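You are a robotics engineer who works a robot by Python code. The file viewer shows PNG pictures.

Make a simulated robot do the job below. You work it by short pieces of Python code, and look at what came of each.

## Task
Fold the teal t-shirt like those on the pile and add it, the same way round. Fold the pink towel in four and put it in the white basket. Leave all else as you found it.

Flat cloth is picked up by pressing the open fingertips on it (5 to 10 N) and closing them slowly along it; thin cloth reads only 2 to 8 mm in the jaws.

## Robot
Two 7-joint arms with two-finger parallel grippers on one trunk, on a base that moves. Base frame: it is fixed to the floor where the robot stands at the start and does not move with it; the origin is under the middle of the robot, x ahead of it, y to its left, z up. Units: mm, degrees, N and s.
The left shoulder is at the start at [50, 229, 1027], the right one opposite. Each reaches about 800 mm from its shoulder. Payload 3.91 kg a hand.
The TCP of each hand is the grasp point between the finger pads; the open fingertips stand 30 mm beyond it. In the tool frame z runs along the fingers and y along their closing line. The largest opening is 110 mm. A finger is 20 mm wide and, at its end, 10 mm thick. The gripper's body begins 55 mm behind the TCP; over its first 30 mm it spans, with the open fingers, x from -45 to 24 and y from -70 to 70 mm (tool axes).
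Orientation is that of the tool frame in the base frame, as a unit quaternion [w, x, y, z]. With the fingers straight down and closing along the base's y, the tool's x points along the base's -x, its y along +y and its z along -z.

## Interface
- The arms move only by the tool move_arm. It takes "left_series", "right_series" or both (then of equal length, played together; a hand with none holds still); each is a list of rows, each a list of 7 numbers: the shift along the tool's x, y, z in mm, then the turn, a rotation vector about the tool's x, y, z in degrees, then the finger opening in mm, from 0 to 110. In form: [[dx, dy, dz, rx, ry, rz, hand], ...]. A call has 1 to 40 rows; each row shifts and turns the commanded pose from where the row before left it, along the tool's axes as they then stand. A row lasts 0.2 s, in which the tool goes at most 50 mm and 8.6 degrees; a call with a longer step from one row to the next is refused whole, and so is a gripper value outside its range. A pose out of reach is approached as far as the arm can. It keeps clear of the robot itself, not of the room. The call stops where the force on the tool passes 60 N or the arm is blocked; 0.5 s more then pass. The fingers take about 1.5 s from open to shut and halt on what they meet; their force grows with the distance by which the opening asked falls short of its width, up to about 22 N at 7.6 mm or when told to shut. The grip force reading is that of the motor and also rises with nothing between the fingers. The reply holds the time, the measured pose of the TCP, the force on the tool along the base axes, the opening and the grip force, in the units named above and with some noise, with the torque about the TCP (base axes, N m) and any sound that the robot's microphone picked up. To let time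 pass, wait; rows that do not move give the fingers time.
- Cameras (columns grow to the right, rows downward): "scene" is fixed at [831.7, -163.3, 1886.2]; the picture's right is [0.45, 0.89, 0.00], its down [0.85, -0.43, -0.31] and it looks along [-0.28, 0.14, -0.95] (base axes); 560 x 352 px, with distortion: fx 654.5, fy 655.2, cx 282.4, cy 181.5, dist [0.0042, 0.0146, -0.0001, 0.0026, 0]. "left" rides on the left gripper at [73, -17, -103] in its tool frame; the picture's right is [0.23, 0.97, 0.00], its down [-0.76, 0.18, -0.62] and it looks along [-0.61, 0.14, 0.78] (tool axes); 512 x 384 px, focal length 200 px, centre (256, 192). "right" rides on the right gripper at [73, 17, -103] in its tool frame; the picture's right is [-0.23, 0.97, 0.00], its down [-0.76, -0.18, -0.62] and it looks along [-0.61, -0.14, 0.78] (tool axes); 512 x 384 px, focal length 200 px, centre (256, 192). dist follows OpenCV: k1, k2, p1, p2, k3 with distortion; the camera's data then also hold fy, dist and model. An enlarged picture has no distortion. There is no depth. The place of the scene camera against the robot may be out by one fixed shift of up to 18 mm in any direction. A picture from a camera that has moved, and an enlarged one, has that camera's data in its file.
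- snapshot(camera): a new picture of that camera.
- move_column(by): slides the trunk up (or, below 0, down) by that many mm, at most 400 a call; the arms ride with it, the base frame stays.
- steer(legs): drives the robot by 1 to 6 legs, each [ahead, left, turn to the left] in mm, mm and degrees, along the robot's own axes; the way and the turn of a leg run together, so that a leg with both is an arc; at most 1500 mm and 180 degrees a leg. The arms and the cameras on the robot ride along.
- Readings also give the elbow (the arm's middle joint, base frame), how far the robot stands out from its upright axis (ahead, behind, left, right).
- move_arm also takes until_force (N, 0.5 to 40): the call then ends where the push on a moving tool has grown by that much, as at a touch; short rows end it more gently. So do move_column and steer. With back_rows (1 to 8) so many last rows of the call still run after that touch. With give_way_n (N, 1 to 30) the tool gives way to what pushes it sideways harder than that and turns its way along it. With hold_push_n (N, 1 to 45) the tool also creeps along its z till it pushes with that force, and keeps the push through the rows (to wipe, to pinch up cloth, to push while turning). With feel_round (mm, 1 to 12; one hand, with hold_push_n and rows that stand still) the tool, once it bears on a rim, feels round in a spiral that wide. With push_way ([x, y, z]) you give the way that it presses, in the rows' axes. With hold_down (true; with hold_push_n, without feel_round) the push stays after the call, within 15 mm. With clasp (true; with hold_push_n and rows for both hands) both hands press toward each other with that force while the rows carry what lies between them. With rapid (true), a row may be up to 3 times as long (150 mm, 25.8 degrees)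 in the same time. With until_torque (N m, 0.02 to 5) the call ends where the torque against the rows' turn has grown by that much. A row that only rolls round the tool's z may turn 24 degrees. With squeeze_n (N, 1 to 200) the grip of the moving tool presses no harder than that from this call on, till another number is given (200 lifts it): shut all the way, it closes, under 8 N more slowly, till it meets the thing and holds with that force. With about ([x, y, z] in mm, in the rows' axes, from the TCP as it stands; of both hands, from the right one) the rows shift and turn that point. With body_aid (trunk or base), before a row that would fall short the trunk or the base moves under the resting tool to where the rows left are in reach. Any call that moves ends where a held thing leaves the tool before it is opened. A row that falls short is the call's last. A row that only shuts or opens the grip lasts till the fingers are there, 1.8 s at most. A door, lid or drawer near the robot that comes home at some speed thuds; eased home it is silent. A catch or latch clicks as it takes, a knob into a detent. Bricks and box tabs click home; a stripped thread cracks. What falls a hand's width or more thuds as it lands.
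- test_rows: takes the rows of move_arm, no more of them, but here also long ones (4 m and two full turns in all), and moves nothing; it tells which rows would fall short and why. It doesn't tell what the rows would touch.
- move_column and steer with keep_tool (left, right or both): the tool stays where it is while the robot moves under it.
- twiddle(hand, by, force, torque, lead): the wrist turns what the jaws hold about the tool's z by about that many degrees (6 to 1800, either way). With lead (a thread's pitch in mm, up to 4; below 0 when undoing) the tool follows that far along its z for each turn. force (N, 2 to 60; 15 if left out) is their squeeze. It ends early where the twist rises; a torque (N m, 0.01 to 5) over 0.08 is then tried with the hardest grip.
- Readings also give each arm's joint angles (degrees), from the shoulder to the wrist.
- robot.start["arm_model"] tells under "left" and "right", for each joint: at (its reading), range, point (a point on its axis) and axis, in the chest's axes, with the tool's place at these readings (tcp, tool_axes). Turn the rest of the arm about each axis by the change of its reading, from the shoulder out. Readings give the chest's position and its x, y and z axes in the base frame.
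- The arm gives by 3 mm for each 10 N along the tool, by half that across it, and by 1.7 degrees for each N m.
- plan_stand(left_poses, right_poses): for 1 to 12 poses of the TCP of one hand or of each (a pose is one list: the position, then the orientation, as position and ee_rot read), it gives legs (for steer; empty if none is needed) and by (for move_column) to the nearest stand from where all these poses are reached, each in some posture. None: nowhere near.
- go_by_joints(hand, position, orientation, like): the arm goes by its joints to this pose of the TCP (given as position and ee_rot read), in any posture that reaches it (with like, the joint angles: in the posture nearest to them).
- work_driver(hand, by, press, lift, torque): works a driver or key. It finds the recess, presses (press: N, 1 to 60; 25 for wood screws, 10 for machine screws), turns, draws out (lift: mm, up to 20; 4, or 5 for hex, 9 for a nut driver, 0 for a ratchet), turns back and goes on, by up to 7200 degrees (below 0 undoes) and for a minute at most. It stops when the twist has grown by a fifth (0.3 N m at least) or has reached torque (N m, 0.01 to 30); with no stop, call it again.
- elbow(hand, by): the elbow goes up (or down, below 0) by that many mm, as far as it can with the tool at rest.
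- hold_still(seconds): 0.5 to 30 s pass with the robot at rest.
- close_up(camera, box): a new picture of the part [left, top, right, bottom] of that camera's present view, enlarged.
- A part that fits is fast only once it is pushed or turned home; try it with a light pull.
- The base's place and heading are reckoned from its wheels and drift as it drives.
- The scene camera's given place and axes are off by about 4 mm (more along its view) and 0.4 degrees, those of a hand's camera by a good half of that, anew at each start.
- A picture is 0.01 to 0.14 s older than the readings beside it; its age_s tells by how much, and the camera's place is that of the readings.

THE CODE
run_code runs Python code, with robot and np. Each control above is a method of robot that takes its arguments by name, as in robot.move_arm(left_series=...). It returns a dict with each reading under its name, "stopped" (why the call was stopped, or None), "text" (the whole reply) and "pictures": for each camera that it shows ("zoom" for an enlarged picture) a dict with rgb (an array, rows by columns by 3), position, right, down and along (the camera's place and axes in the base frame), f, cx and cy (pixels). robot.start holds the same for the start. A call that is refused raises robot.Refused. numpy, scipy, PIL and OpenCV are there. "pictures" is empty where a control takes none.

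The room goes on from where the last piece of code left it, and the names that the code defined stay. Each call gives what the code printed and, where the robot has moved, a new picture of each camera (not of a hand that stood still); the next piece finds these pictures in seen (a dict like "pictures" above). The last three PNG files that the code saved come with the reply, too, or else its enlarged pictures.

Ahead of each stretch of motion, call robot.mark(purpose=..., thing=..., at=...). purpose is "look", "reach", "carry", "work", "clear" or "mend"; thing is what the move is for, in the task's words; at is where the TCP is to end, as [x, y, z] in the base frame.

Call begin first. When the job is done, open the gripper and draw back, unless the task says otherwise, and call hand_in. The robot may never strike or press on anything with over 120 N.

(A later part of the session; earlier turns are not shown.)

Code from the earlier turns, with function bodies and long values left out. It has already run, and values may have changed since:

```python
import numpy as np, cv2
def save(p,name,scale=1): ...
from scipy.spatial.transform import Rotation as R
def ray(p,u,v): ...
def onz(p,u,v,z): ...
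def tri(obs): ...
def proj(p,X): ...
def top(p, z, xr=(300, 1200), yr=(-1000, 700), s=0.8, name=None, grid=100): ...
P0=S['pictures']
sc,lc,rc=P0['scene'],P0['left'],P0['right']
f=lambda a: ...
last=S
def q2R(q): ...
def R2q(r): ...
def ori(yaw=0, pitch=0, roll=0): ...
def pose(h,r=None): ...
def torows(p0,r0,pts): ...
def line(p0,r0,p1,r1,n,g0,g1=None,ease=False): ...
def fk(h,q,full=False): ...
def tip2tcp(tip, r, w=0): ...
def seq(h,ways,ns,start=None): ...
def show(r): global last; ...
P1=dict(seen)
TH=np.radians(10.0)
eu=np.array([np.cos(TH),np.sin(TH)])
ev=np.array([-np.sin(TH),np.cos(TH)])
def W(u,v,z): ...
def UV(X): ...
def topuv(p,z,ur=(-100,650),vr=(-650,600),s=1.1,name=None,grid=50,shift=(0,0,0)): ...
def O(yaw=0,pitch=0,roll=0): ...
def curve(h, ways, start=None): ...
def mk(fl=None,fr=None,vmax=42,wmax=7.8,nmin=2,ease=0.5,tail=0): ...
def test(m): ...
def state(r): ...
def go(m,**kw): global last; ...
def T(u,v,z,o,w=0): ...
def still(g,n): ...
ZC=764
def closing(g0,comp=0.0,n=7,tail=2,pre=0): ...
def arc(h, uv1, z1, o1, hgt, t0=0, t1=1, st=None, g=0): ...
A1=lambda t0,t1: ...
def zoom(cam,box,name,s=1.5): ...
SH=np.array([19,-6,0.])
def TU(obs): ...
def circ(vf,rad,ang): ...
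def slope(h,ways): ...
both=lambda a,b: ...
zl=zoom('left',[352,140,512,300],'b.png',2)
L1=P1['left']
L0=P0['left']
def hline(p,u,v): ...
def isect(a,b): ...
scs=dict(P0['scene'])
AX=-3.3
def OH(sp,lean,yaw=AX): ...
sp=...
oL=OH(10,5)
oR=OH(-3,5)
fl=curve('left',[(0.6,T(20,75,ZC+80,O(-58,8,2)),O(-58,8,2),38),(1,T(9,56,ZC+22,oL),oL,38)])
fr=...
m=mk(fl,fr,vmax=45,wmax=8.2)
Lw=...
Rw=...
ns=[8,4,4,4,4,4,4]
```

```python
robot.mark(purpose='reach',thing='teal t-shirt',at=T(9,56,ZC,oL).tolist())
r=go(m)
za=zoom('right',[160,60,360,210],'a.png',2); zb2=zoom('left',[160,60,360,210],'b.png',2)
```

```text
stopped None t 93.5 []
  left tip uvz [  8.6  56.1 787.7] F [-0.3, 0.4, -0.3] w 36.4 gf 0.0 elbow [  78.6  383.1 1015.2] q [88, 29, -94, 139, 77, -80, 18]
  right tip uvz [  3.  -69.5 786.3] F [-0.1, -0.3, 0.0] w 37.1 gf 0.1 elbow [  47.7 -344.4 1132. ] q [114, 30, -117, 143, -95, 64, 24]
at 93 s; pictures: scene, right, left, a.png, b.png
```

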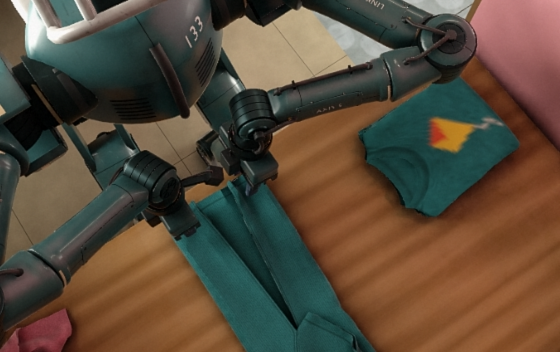

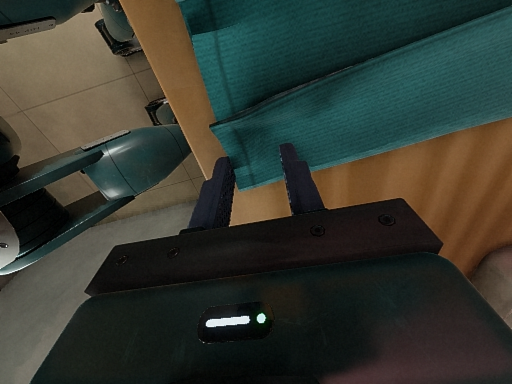

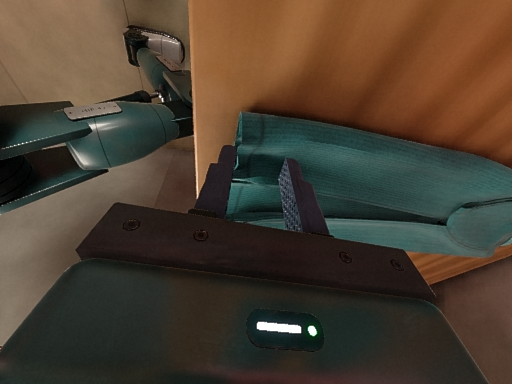

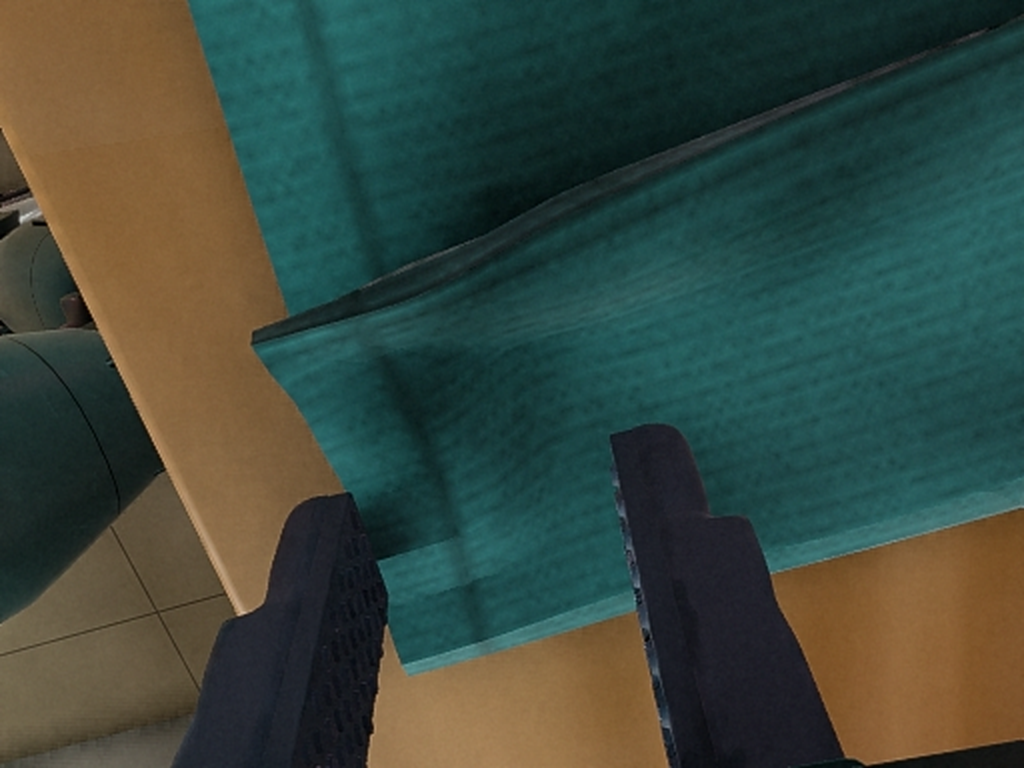

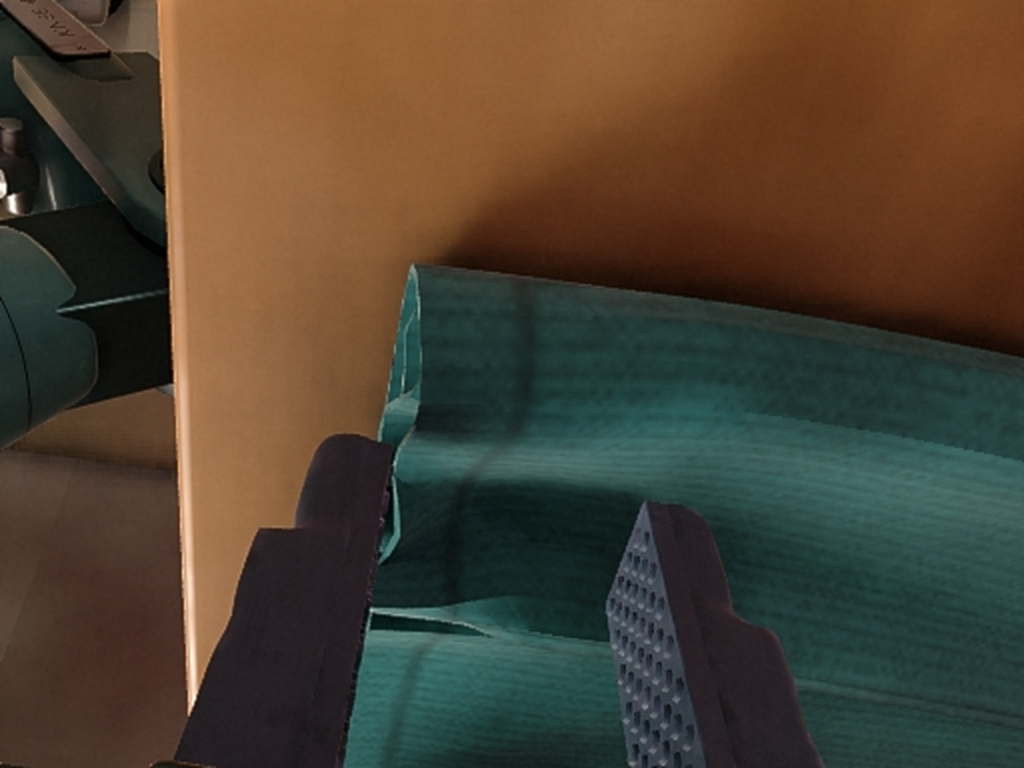

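```python
print('R',[UV(onz(za,a/2,b/2,z)) for a,b,z in ((190,0,759),(288,312,759),(253,340,772),(378,560,766),(405,672,766))])
print('L',[UV(onz(zb2,a/2,b/2,z)) for a,b,z in ((413,265,764),(381,430,758),(418,400,770),(380,563,772),(370,610,760))])
```

```text
R [array([-16.3,   1.4, 759. ]), array([-19.9, -39.7, 759. ]), array([-23.7, -39. , 772. ]), array([-20.3, -81.3, 766. ]), array([ -23.7, -104.9,  766. ])]
L [array([ -5.7,  79.6, 764. ]), array([ -7.7,  46.4, 758. ]), array([ -3. ,  61.3, 770. ]), array([ -6. ,  28.6, 772. ]), array([ -6.4,   4.3, 760. ])]
at 93 s; pictures: none, as the robot has not moved
```

```python
oL=OH(11,5); oR=OH(1,4)
fl=curve('left',[(1,T(8.5,57,ZC+3.5,oL),oL,38)])
fr=curve('right',[(1,T(-5.5,-69,ZC+3.5,oR),oR,38)])
m=mk(fl,fr,vmax=10)
if test(m):
    r=go(m)
    robot.mark(purpose='work',thing='teal t-shirt',at=T(24,57,ZC+3,oL).tolist())
    r=go({'left_series':closing(38,14,pre=6,tail=4),'right_series':closing(38,14,pre=6,tail=4)},hold_push_n=7)
    za=zoom('right',[180,80,340,200],'a.png',1.6); zb2=zoom('left',[180,80,340,200],'b.png',1.6)
```

```text
rows 3 every row is in reach
stopped None t 94.6 []
  left tip uvz [  8.4  57.8 769.2] F [-0.1, 0.3, 0.1] w 36.4 gf 0.1 elbow [  76.5  387.7 1002.1] q [85, 30, -96, 139, 73, -78, 17]
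  right tip uvz [ -5.5 -69.7 767.7] F [0.2, -0.2, -0.1] w 37.4 gf 0.0 elbow [  62.9 -317.7 1123.9] q [111, 24, -118, 142, -96, 66, 27]
stopped None t 98.2 []
  left tip uvz [ 22.   55.1 766. ] F [-2.1, -0.6, 8.0] w 6.8 gf 4.4 elbow [  73.8  391.1 1000. ] q [85, 31, -96, 136, 73, -77, 14]
  right tip uvz [  8.2 -69.8 765.2] F [-1.4, 0.1, 5.8] w 6.5 gf 7.4 elbow [  61.7 -324.8 1120. ] q [111, 25, -119, 140, -96, 66, 24]
at 98 s; pictures: scene, right, left, a.png, b.png
```

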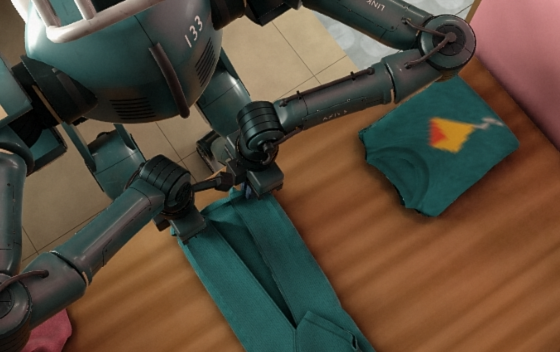

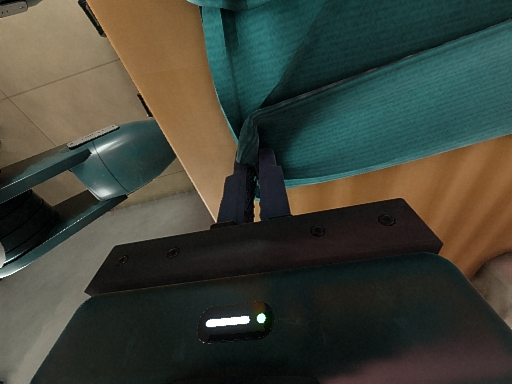

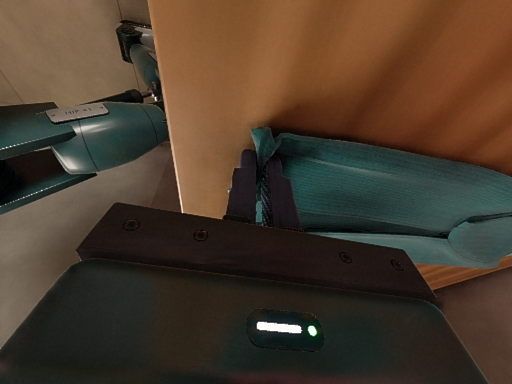

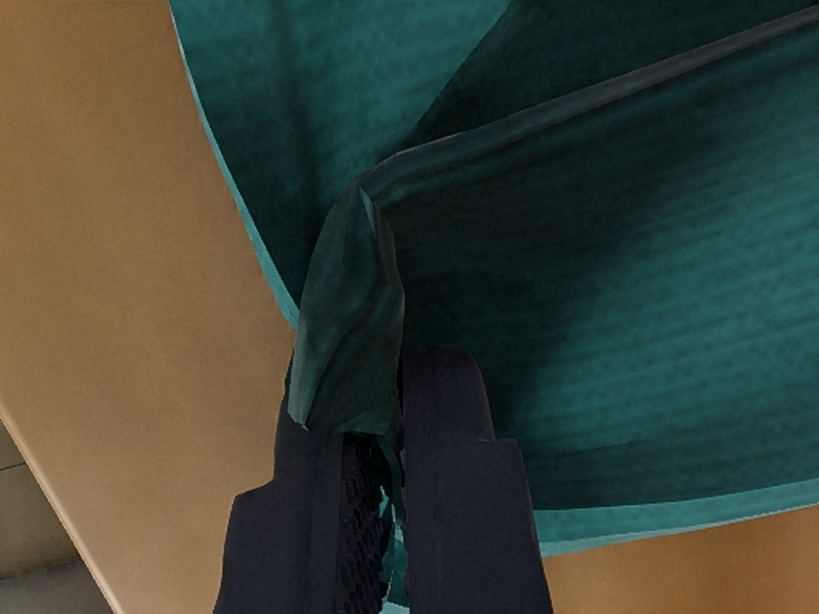

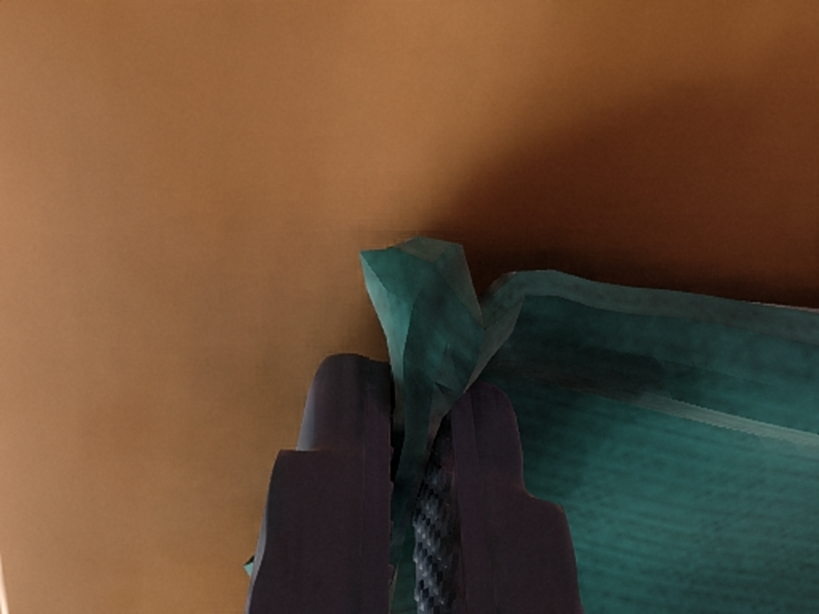

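```python
def hold2(ways,nmin=2,vmax=30,ease=0.5,dv=125,du=14):
    # ways: t, u, v of the middle, z over the table, lean, yaw ; left and right grips keep their distance
    wl=[];wr=[]
    for t,u,v,z,lean,yaw in ways:
        a=np.radians(yaw-AX); d=np.array([du/2*np.cos(a)-dv/2*np.sin(a),du/2*np.sin(a)+dv/2*np.cos(a)])
        a_,b_=OH(SPL,lean,yaw),OH(SPR,lean,yaw)
        wl.append((t,T(u+d[0],v+d[1],ZC+z,a_),a_,0)); wr.append((t,T(u-d[0],v-d[1],ZC+z,b_),b_,0))
    return mk(curve('left',wl),curve('right',wr),vmax=vmax,nmin=nmin,ease=ease)
SPL,SPR=10,-2
m=hold2([(0.15,19,-7,18,3,AX),(0.4,26,-8,75,0,AX),(1,38,-9,195,0,AX)],vmax=28)
m={k:[[0,0,-0.8,0,0,0,0]]*2+v for k,v in m.items()}
if test(m):
    robot.mark(purpose='work',thing='teal t-shirt',at=T(335,38,ZC+20,OH(10,0)).tolist())
    r=go(m)
    P14={c:robot.snapshot(camera=c)['pictures'][c] for c in ('scene','left','right')}
    topuv(P14['scene'],768,(-60,480),(-250,250),1.6,name='b.png',shift=SH);topuv(P14['left'],766,(-60,520),(-250,250),1.6,name='a.png');topuv(P14['right'],766,(-60,520),(-250,250),1.6,name='c.png')
```

```text
rows 13 every row is in reach
stopped None t 101.2 []
  left tip uvz [ 45.2  53.2 960.4] F [0.1, 0.6, -0.7] w 6.1 gf 2.3 elbow [  69.1  380.8 1104.9] q [105, 28, -74, 121, 113, -93, 5]
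  right tip uvz [ 30.8 -72.3 959. ] F [0.3, 0.3, -0.4] w 5.0 gf 4.1 elbow [  -8.9 -379.2 1187.7] q [129, 38, -97, 127, -55, 84, -1]
at 101 s; pictures: scene, right, left, b.png, a.png, c.png
```

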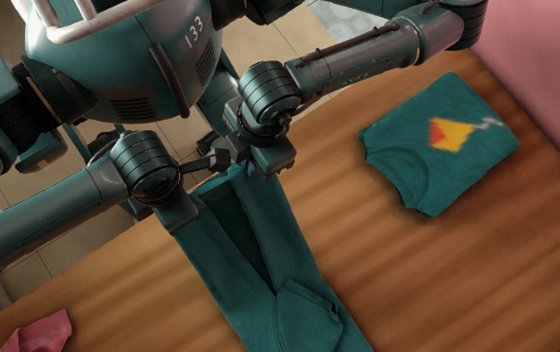

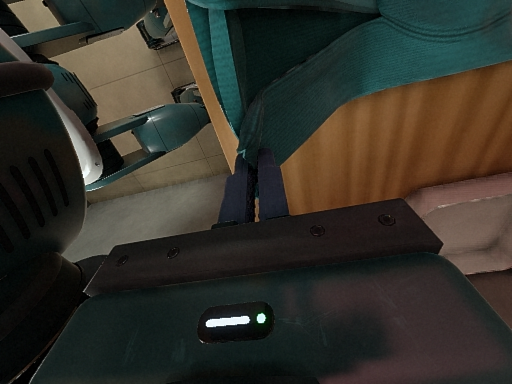

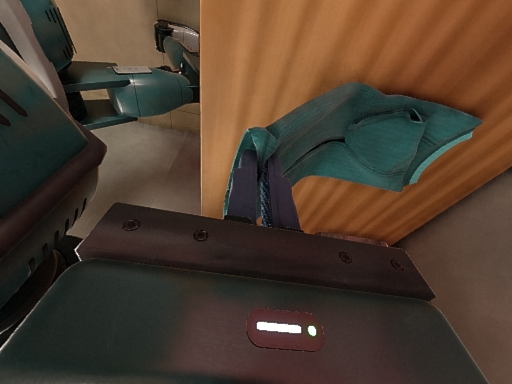

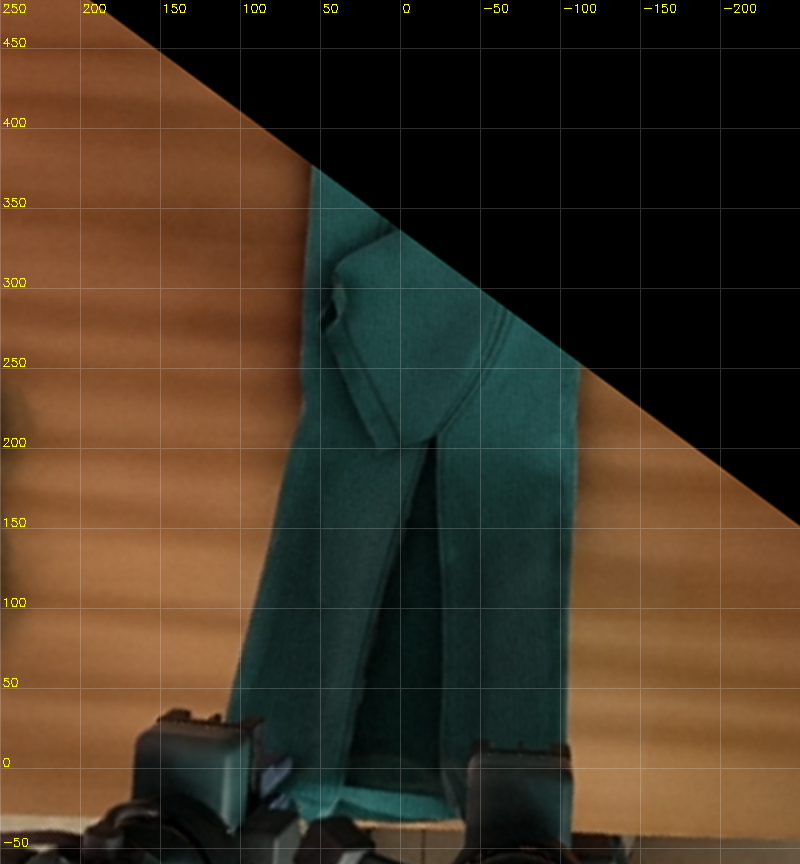

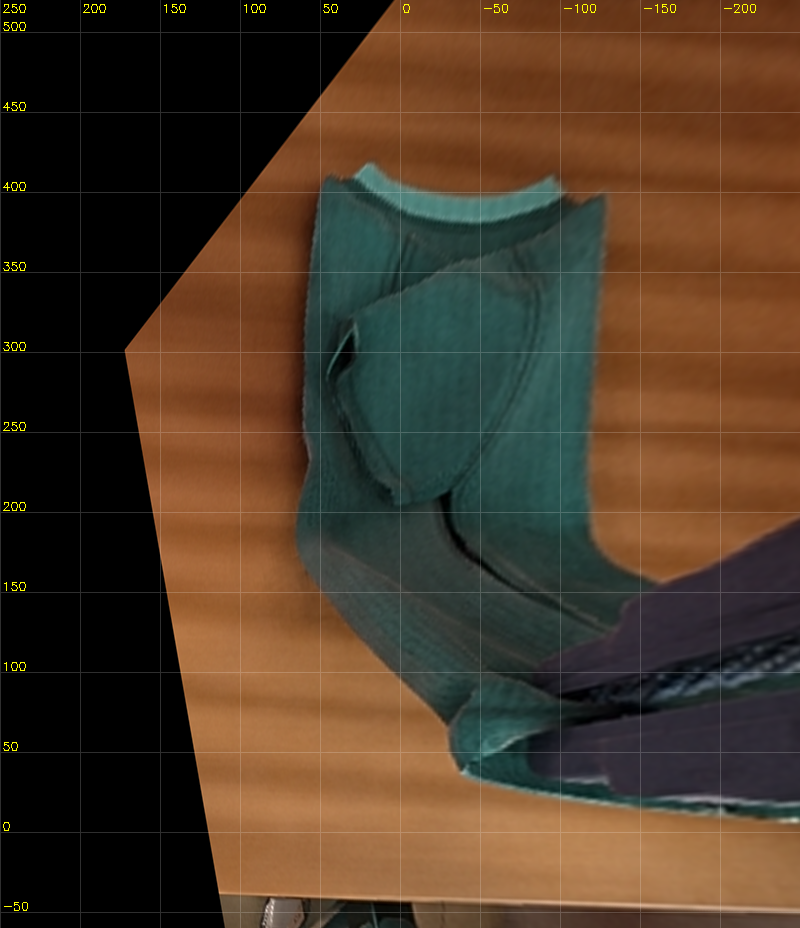

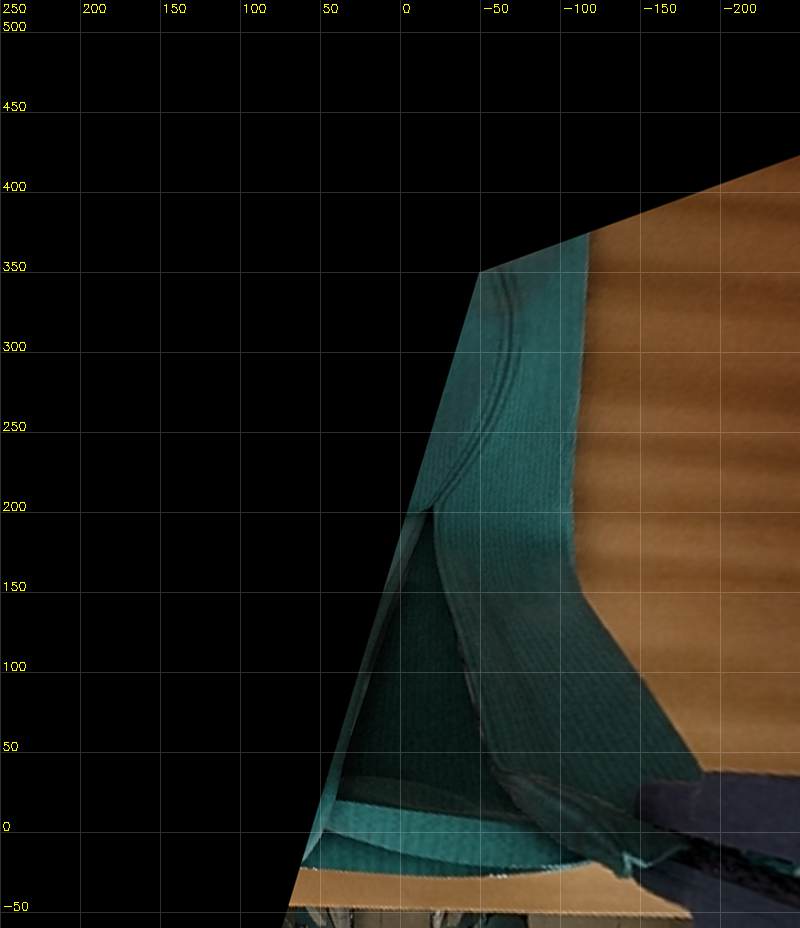

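```python
m=hold2([(0.35,42,-9,232,0,AX),(0.65,90,-13,228,0,AX),(1,165,-18,192,0,AX)],vmax=28)
if test(m):
    r=go(m,squeeze_n=200)
    P14={c:robot.snapshot(camera=c)['pictures'][c] for c in ('scene','left','right')}
    topuv(P14['scene'],768,(-60,480),(-250,250),1.6,name='b.png',shift=SH);topuv(P14['left'],764,(-60,520),(-250,250),1.6,name='a.png');topuv(P14['right'],764,(-60,520),(-250,250),1.6,name='c.png')
```

```text
rows 9 every row is in reach
stopped None t 103.8 []
  left tip uvz [171.7  44.3 957.3] F [0.0, -0.1, -0.4] w 6.1 gf 2.7 elbow [  84.1  355.6 1087.9] q [101, 24, -77, 95, 106, -96, -17]
  right tip uvz [158.9 -81.2 955.3] F [0.0, -0.2, -0.2] w 5.0 gf 4.3 elbow [  22.5 -356.3 1166.8] q [122, 32, -102, 103, -62, 88, -20]
at 104 s; pictures: scene, right, left, b.png, a.png, c.png
```

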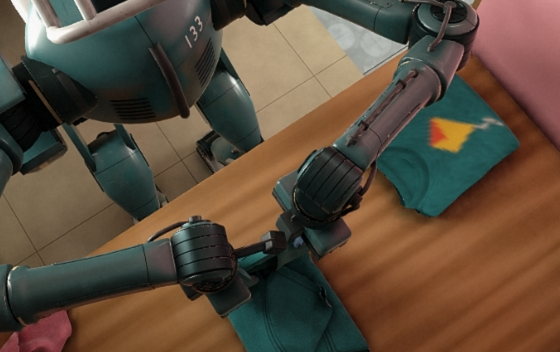

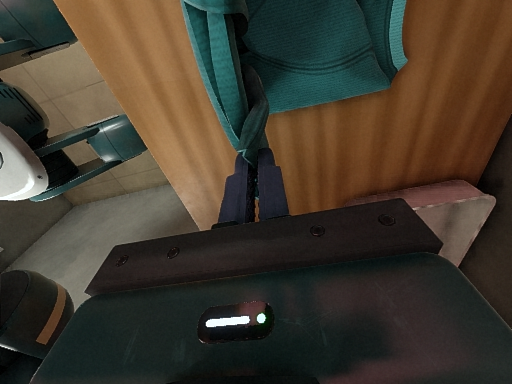

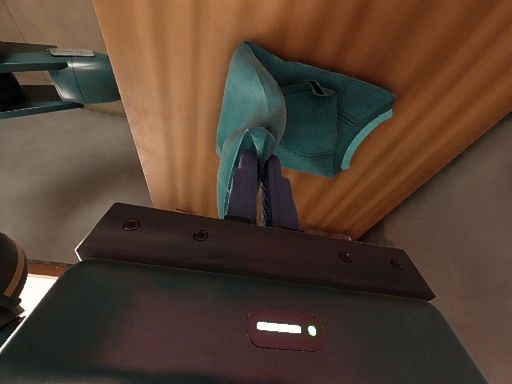

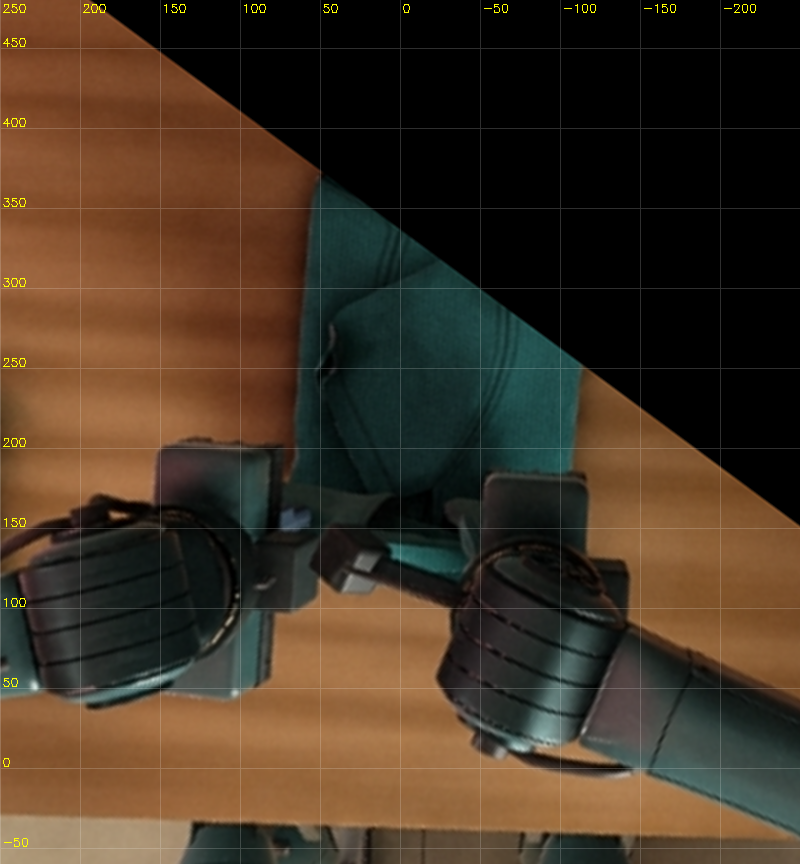

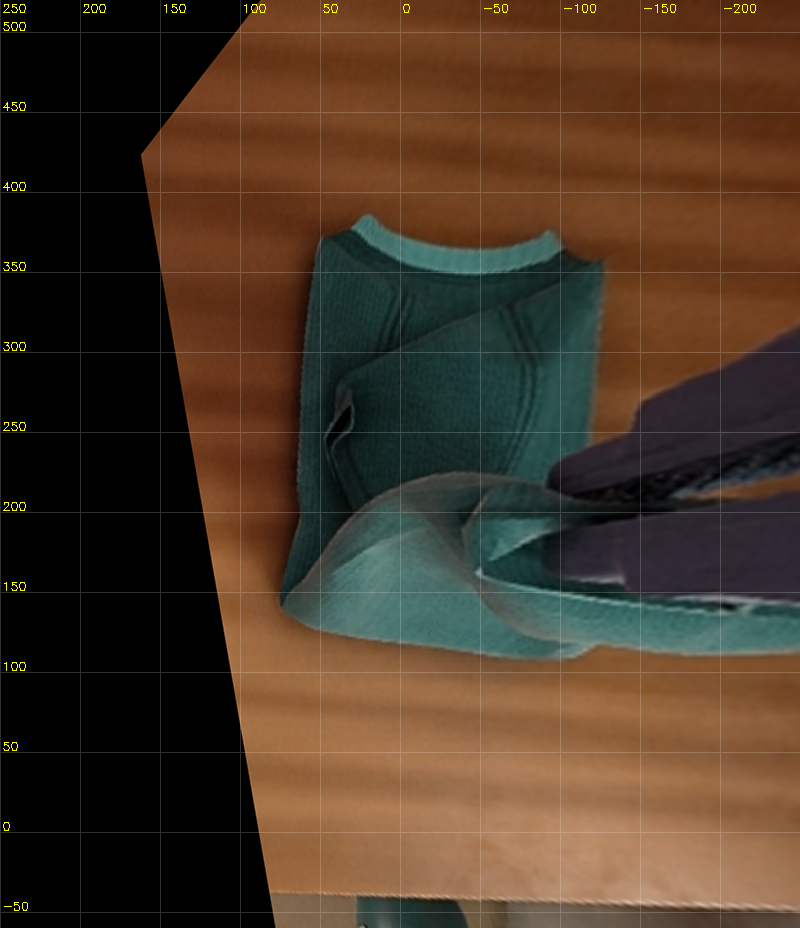

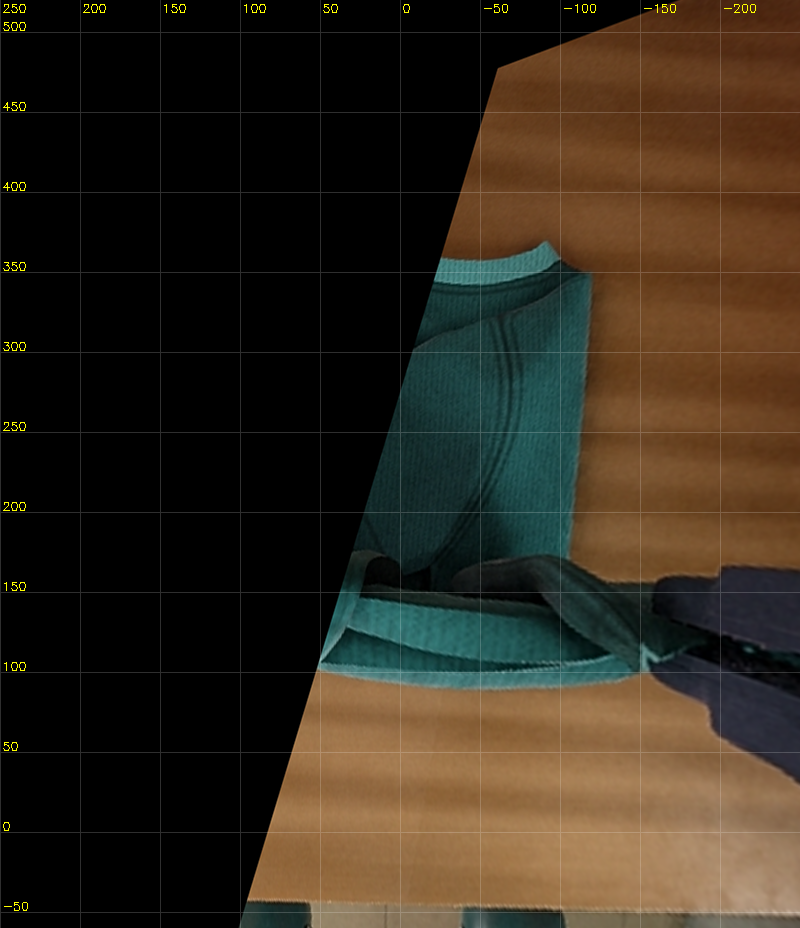

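```python
for ln in (-12,-8,-4,0):
    m=hold2([(0.5,250,-27,108,ln/2,AX),(1,332,-35,19,ln,AX-0.5)],vmax=26,dv=123)
    if test(m): break
r=go(m)
P15={c:robot.snapshot(camera=c)['pictures'][c] for c in ('scene','left','right')}
topuv(P15['scene'],778,(-60,480),(-250,250),1.6,name='b.png',shift=SH)
za=zoom('right',[130,40,390,235],'a.png',1.6); zb2=zoom('left',[90,30,370,240],'c.png',1.6)
```

```text
rows 12 left hand would fall short: row 12 (row 12: the arm is stretched; short by 11.0 mm and 1.0 degrees; no clear posture reaches the last pose from here; it does with the base 100.0 mm ahead and 0.0 to the left; it does with the tool turned by [4.0, -29.0, 5.0] degrees about the base axes; with body_aid the robot looks for a place from which the rows are in reach)
rows 12 every row is in reach
stopped None t 107.3 []
  left tip uvz [339.7  27.1 785.8] F [-0.1, 0.2, -0.2] w 6.1 gf 2.7 elbow [ 101.6  196.3 1008.9] q [86, -6, -86, 23, 97, -91, -63]
  right tip uvz [324.  -95.6 783.3] F [-0.1, 0.1, 0.2] w 5.4 gf 4.3 elbow [  97.4 -253.9 1047.2] q [95, 12, -109, 49, -68, 85, -53]
at 107 s; pictures: scene, right, left, b.png, a.png, c.png
```

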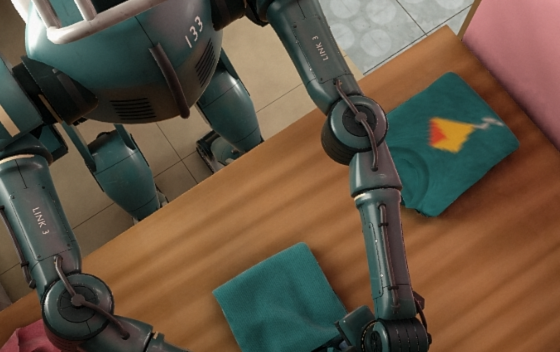

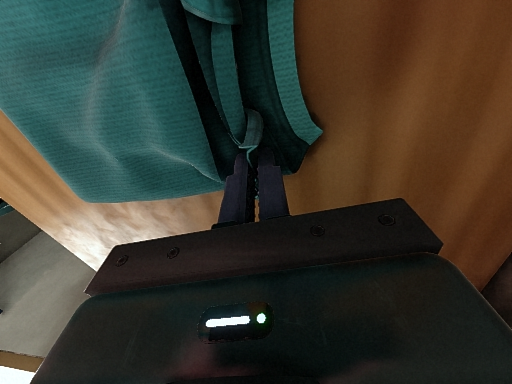

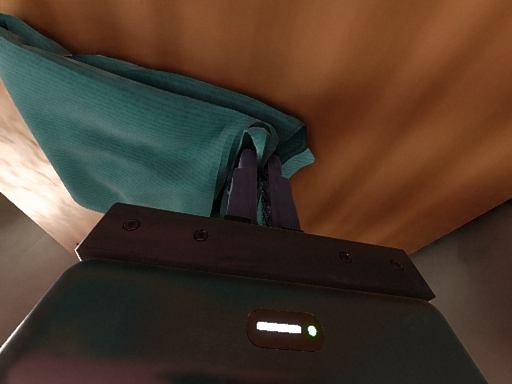

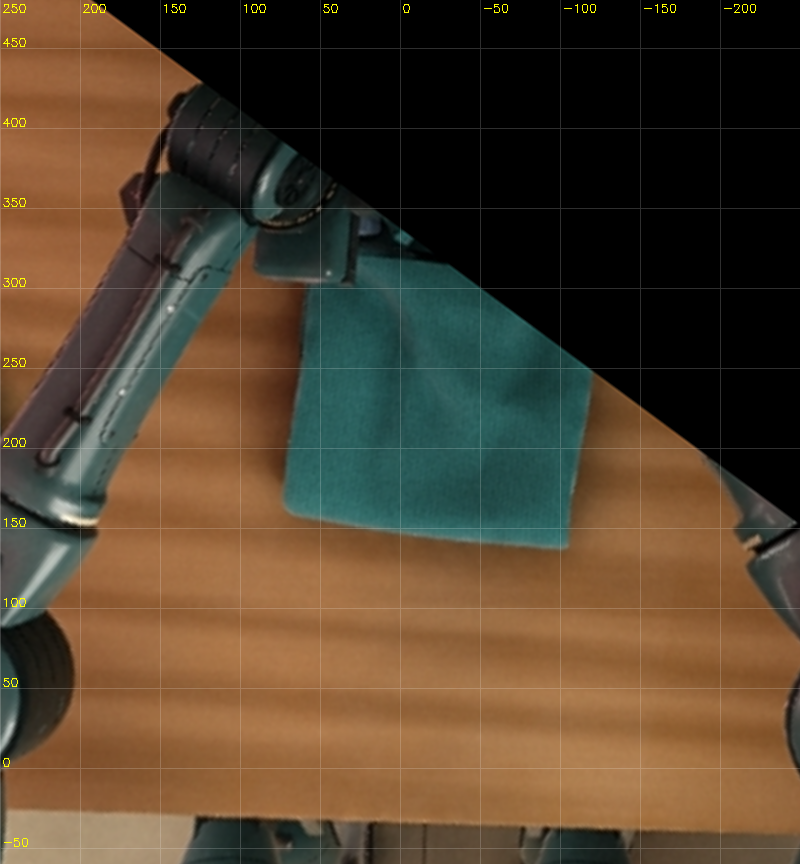

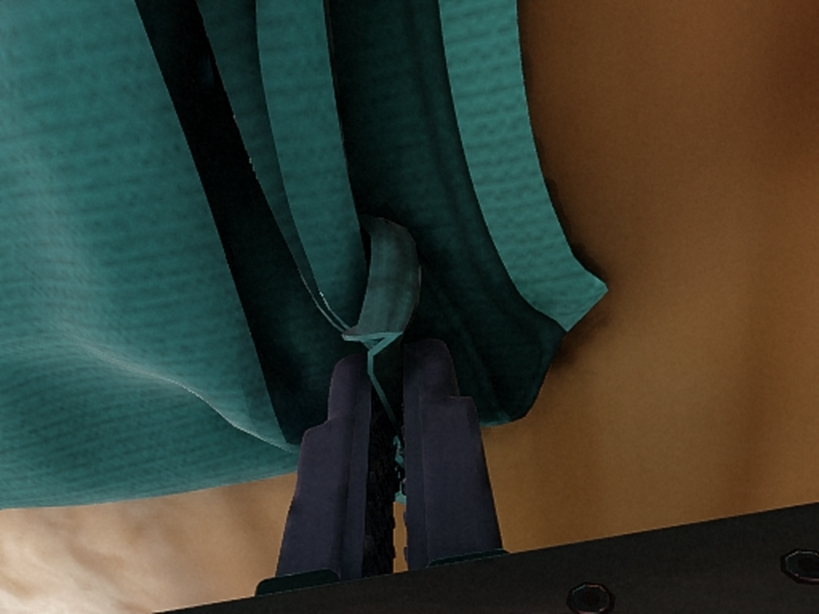

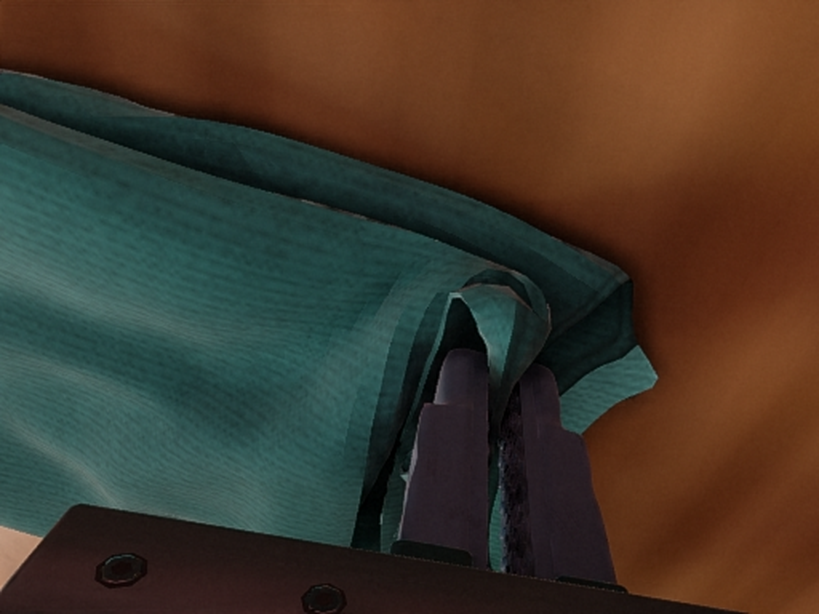

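```python
def two(ways,nmin=2,vmax=30,ease=0.5,dv=125,du=14,wmax=7.8):
    wl=[];wr=[]
    for t,u,v,z,lean,yaw,g in ways:
        a=np.radians(yaw-AX); d=np.array([du/2*np.cos(a)-dv/2*np.sin(a),du/2*np.sin(a)+dv/2*np.cos(a)])
        a_,b_=OH(SPL,lean,yaw),OH(SPR,lean,yaw)
        wl.append((t,T(u+d[0],v+d[1],ZC+z,a_),a_,g)); wr.append((t,T(u-d[0],v-d[1],ZC+z,b_),b_,g))
    return mk(curve('left',wl),curve('right',wr),vmax=vmax,nmin=nmin,ease=ease,wmax=wmax)
m=two([(0.3,342,-35,21,-3,AX,22),(0.6,368,-37,30,5,AX,26),(0.8,372,-37,60,9,AX,30),(1,335,-35,100,9,AX,40)],nmin=11,ease=0.2,dv=123)
if test(m):
    robot.mark(purpose='clear',thing='teal t-shirt',at=T(342,27,ZC+100,OH(10,9)).tolist())
    r=go(m)
    P16={c:robot.snapshot(camera=c)['pictures'][c] for c in ('scene','left','right')}
    topuv(P16['scene'],778,(60,420),(-200,150),2.4,name='b.png',shift=SH)
    za=zoom('right',[100,0,380,210],'a.png',1.8); zb2=zoom('left',[60,20,360,245],'c.png',1.8)
```

```text
rows 11 every row is in reach
stopped None t 110.0 []
  left tip uvz [343.1  26.8 865.5] F [-0.2, 0.2, -0.5] w 40.3 gf 0.1 elbow [ 104.7  283.2 1052.2] q [94, 10, -87, 59, 92, -82, -44]
  right tip uvz [328.4 -97.4 865. ] F [-0.1, -0.1, 0.0] w 40.3 gf 0.0 elbow [  73.2 -304.2 1110.2] q [108, 22, -109, 72, -77, 76, -40]
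at 110 s; pictures: scene, right, left, b.png, a.png, c.png
```

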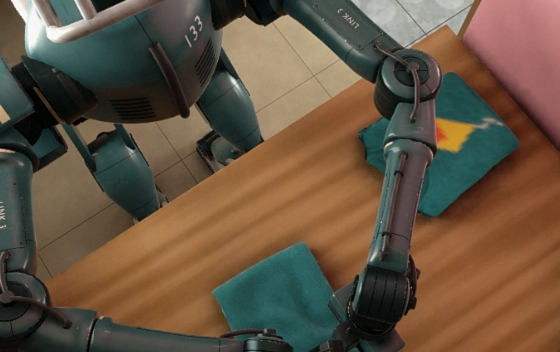

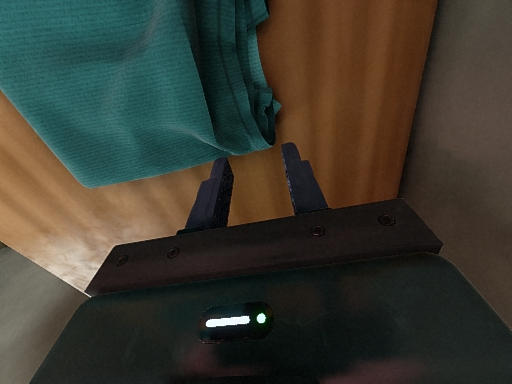

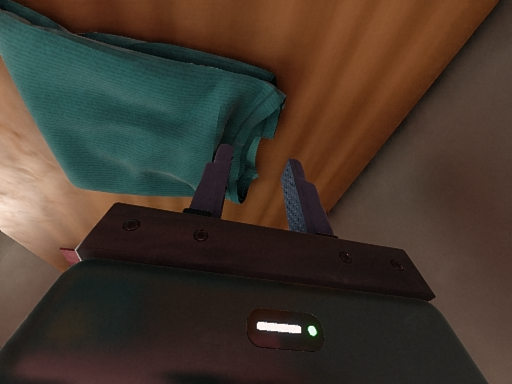

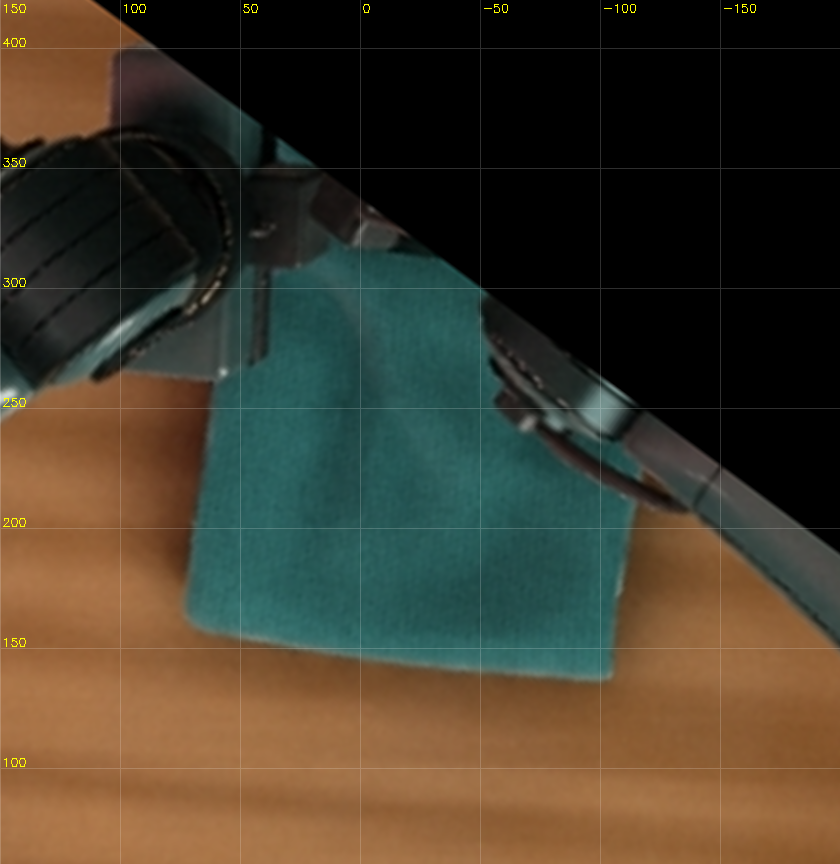

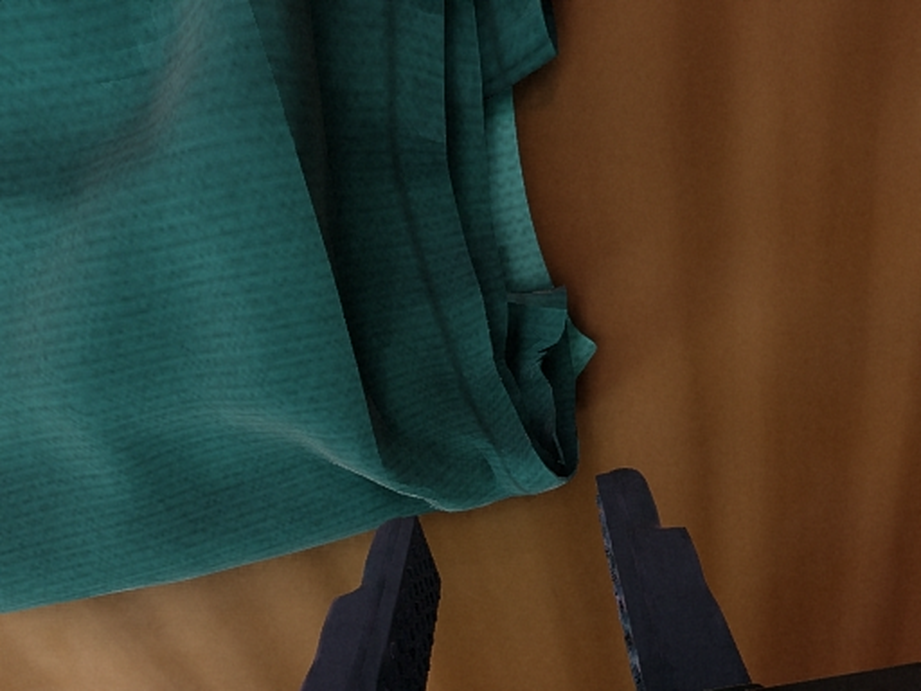

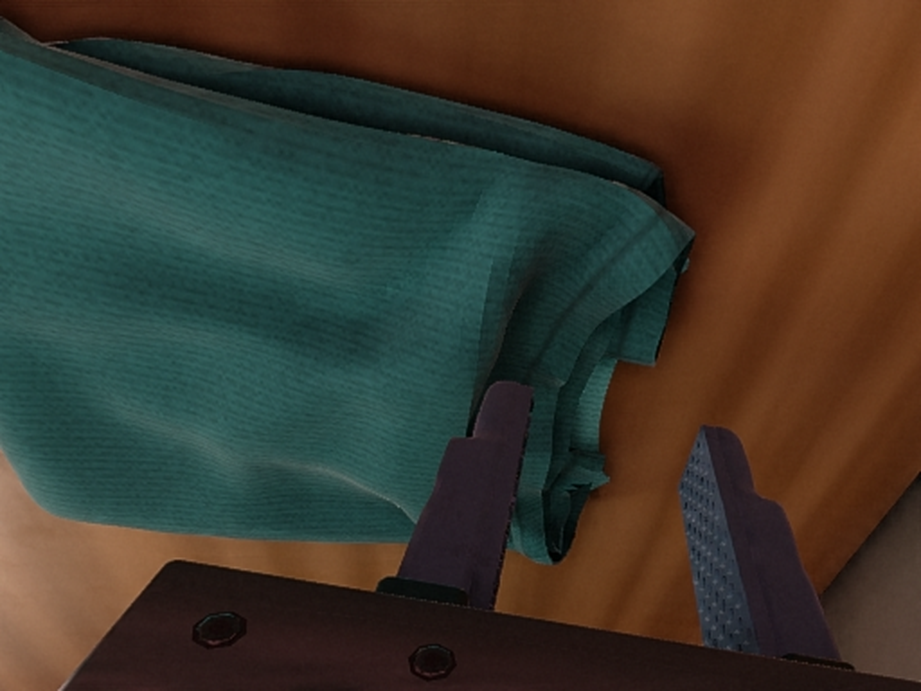

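```python
def base_uv(r=None):
    r=r or last; x,y,hd=r['robot x, y, heading']; p=UV([x,y,0]); return np.array([p[0],p[1],hd-np.degrees(TH)])
print(base_uv())
def virt(stand):
    # maps a world pose seen from a future stand to the world pose with the same place against the robot now
    b=base_uv(); dR=R.from_euler('z',b[2]-stand[2],degrees=True); o1=W(stand[0],stand[1],0); o0=W(b[0],b[1],0)
    return lambda p,o:(dR.apply(np.asarray(p)-o1)+o0,dR*o)
def pair(u,v,z,lean,yaw,dv=114,du=0,spl=None,spr=None):
    a=np.radians(yaw); d=np.array([du/2*np.cos(a)-dv/2*np.sin(a),du/2*np.sin(a)+dv/2*np.cos(a)])
    a_,b_=OH(SPL if spl is None else spl,lean,yaw),OH(SPR if spr is None else spr,lean,yaw)
    return (T(u+d[0],v+d[1],z,a_),a_),(T(u-d[0],v-d[1],z,b_),b_)
def testpairs(prs,ns):
    out={}
    for i,h in enumerate(('left','right')):
        p,o=pose(h);p0,o0=p,o;pts=[]
        for pr,n in zip(prs,ns):
            pts+=line(p,o,pr[i][0],pr[i][1],n,20);p,o=pr[i]
        out[h+'_series']=torows(p0,o0,pts)
    print(np.cumsum(ns),robot.test_rows(**out)['text'][:800])
SPL,SPR=14,0
for stand in ((-290,130,30),(-295,150,33)):
    V=virt(stand); vv=lambda pr:tuple(V(*x) for x in pr)
    prs=[pair(165,-19,ZC+70,15,-5.5),pair(165,-19,ZC,15,-5.5),pair(175,-40,ZC+150,5,5),vv(pair(155,225,1020,8,90)),vv(pair(155,262,1000,10,90)),vv(pair(155,370,915,10,90)),vv(pair(155,478,828,10,90))]
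    testpairs(prs,[4,2,4,10,2,6,8])
```

```text
[-255.6   24.1   -0.7]
[ 4  6 10 20 22 28 36] every row is in reach
[ 4  6 10 20 22 28 36] every row is in reach
at 110 s; pictures: scene
```

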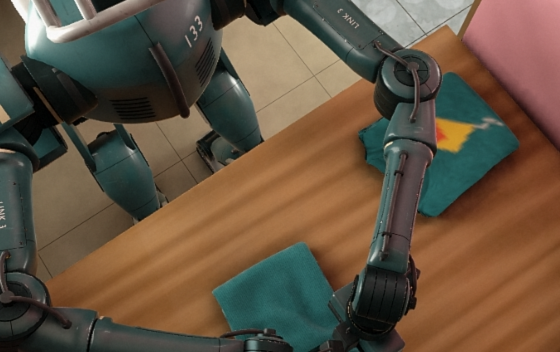

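```python
def pmove(ways,nmin=2,vmax=35,ease=0.5,wmax=7.8):
    wl=[(t,*pr[0],g) for t,pr,g in ways]; wr=[(t,*pr[1],g) for t,pr,g in ways]
    return mk(curve('left',wl),curve('right',wr),vmax=vmax,nmin=nmin,ease=ease,wmax=wmax)
SPL,SPR=13,0
m=pmove([(0.6,pair(205,-23,ZC+88,13,-5.5,du=6),44),(1,pair(158,-18,ZC+48,15,-5.5,du=6),44)],vmax=40)
if test(m):
    robot.mark(purpose='reach',thing='teal t-shirt',at=pair(158,-18,ZC+8,15,-5.5,du=6)[0][0].tolist())
    r=go(m)
    za=zoom('right',[130,30,390,225],'a.png',2); zb2=zoom('left',[130,30,390,225],'b.png',2)
```

```text
rows 7 every row is in reach
stopped None t 111.8 []
  left tip uvz [165.9  37.7 814.5] F [0.1, -0.2, -0.1] w 43.6 gf 0.1 elbow [  76.   390.8 1027.9] q [90, 30, -91, 116, 77, -74, -9]
  right tip uvz [148.9 -73.7 811.8] F [0.0, -0.1, 0.0] w 43.2 gf 0.1 elbow [  45.2 -343.1 1137.1] q [115, 29, -117, 122, -94, 68, 6]
at 112 s; pictures: scene, right, left, a.png, b.png
```

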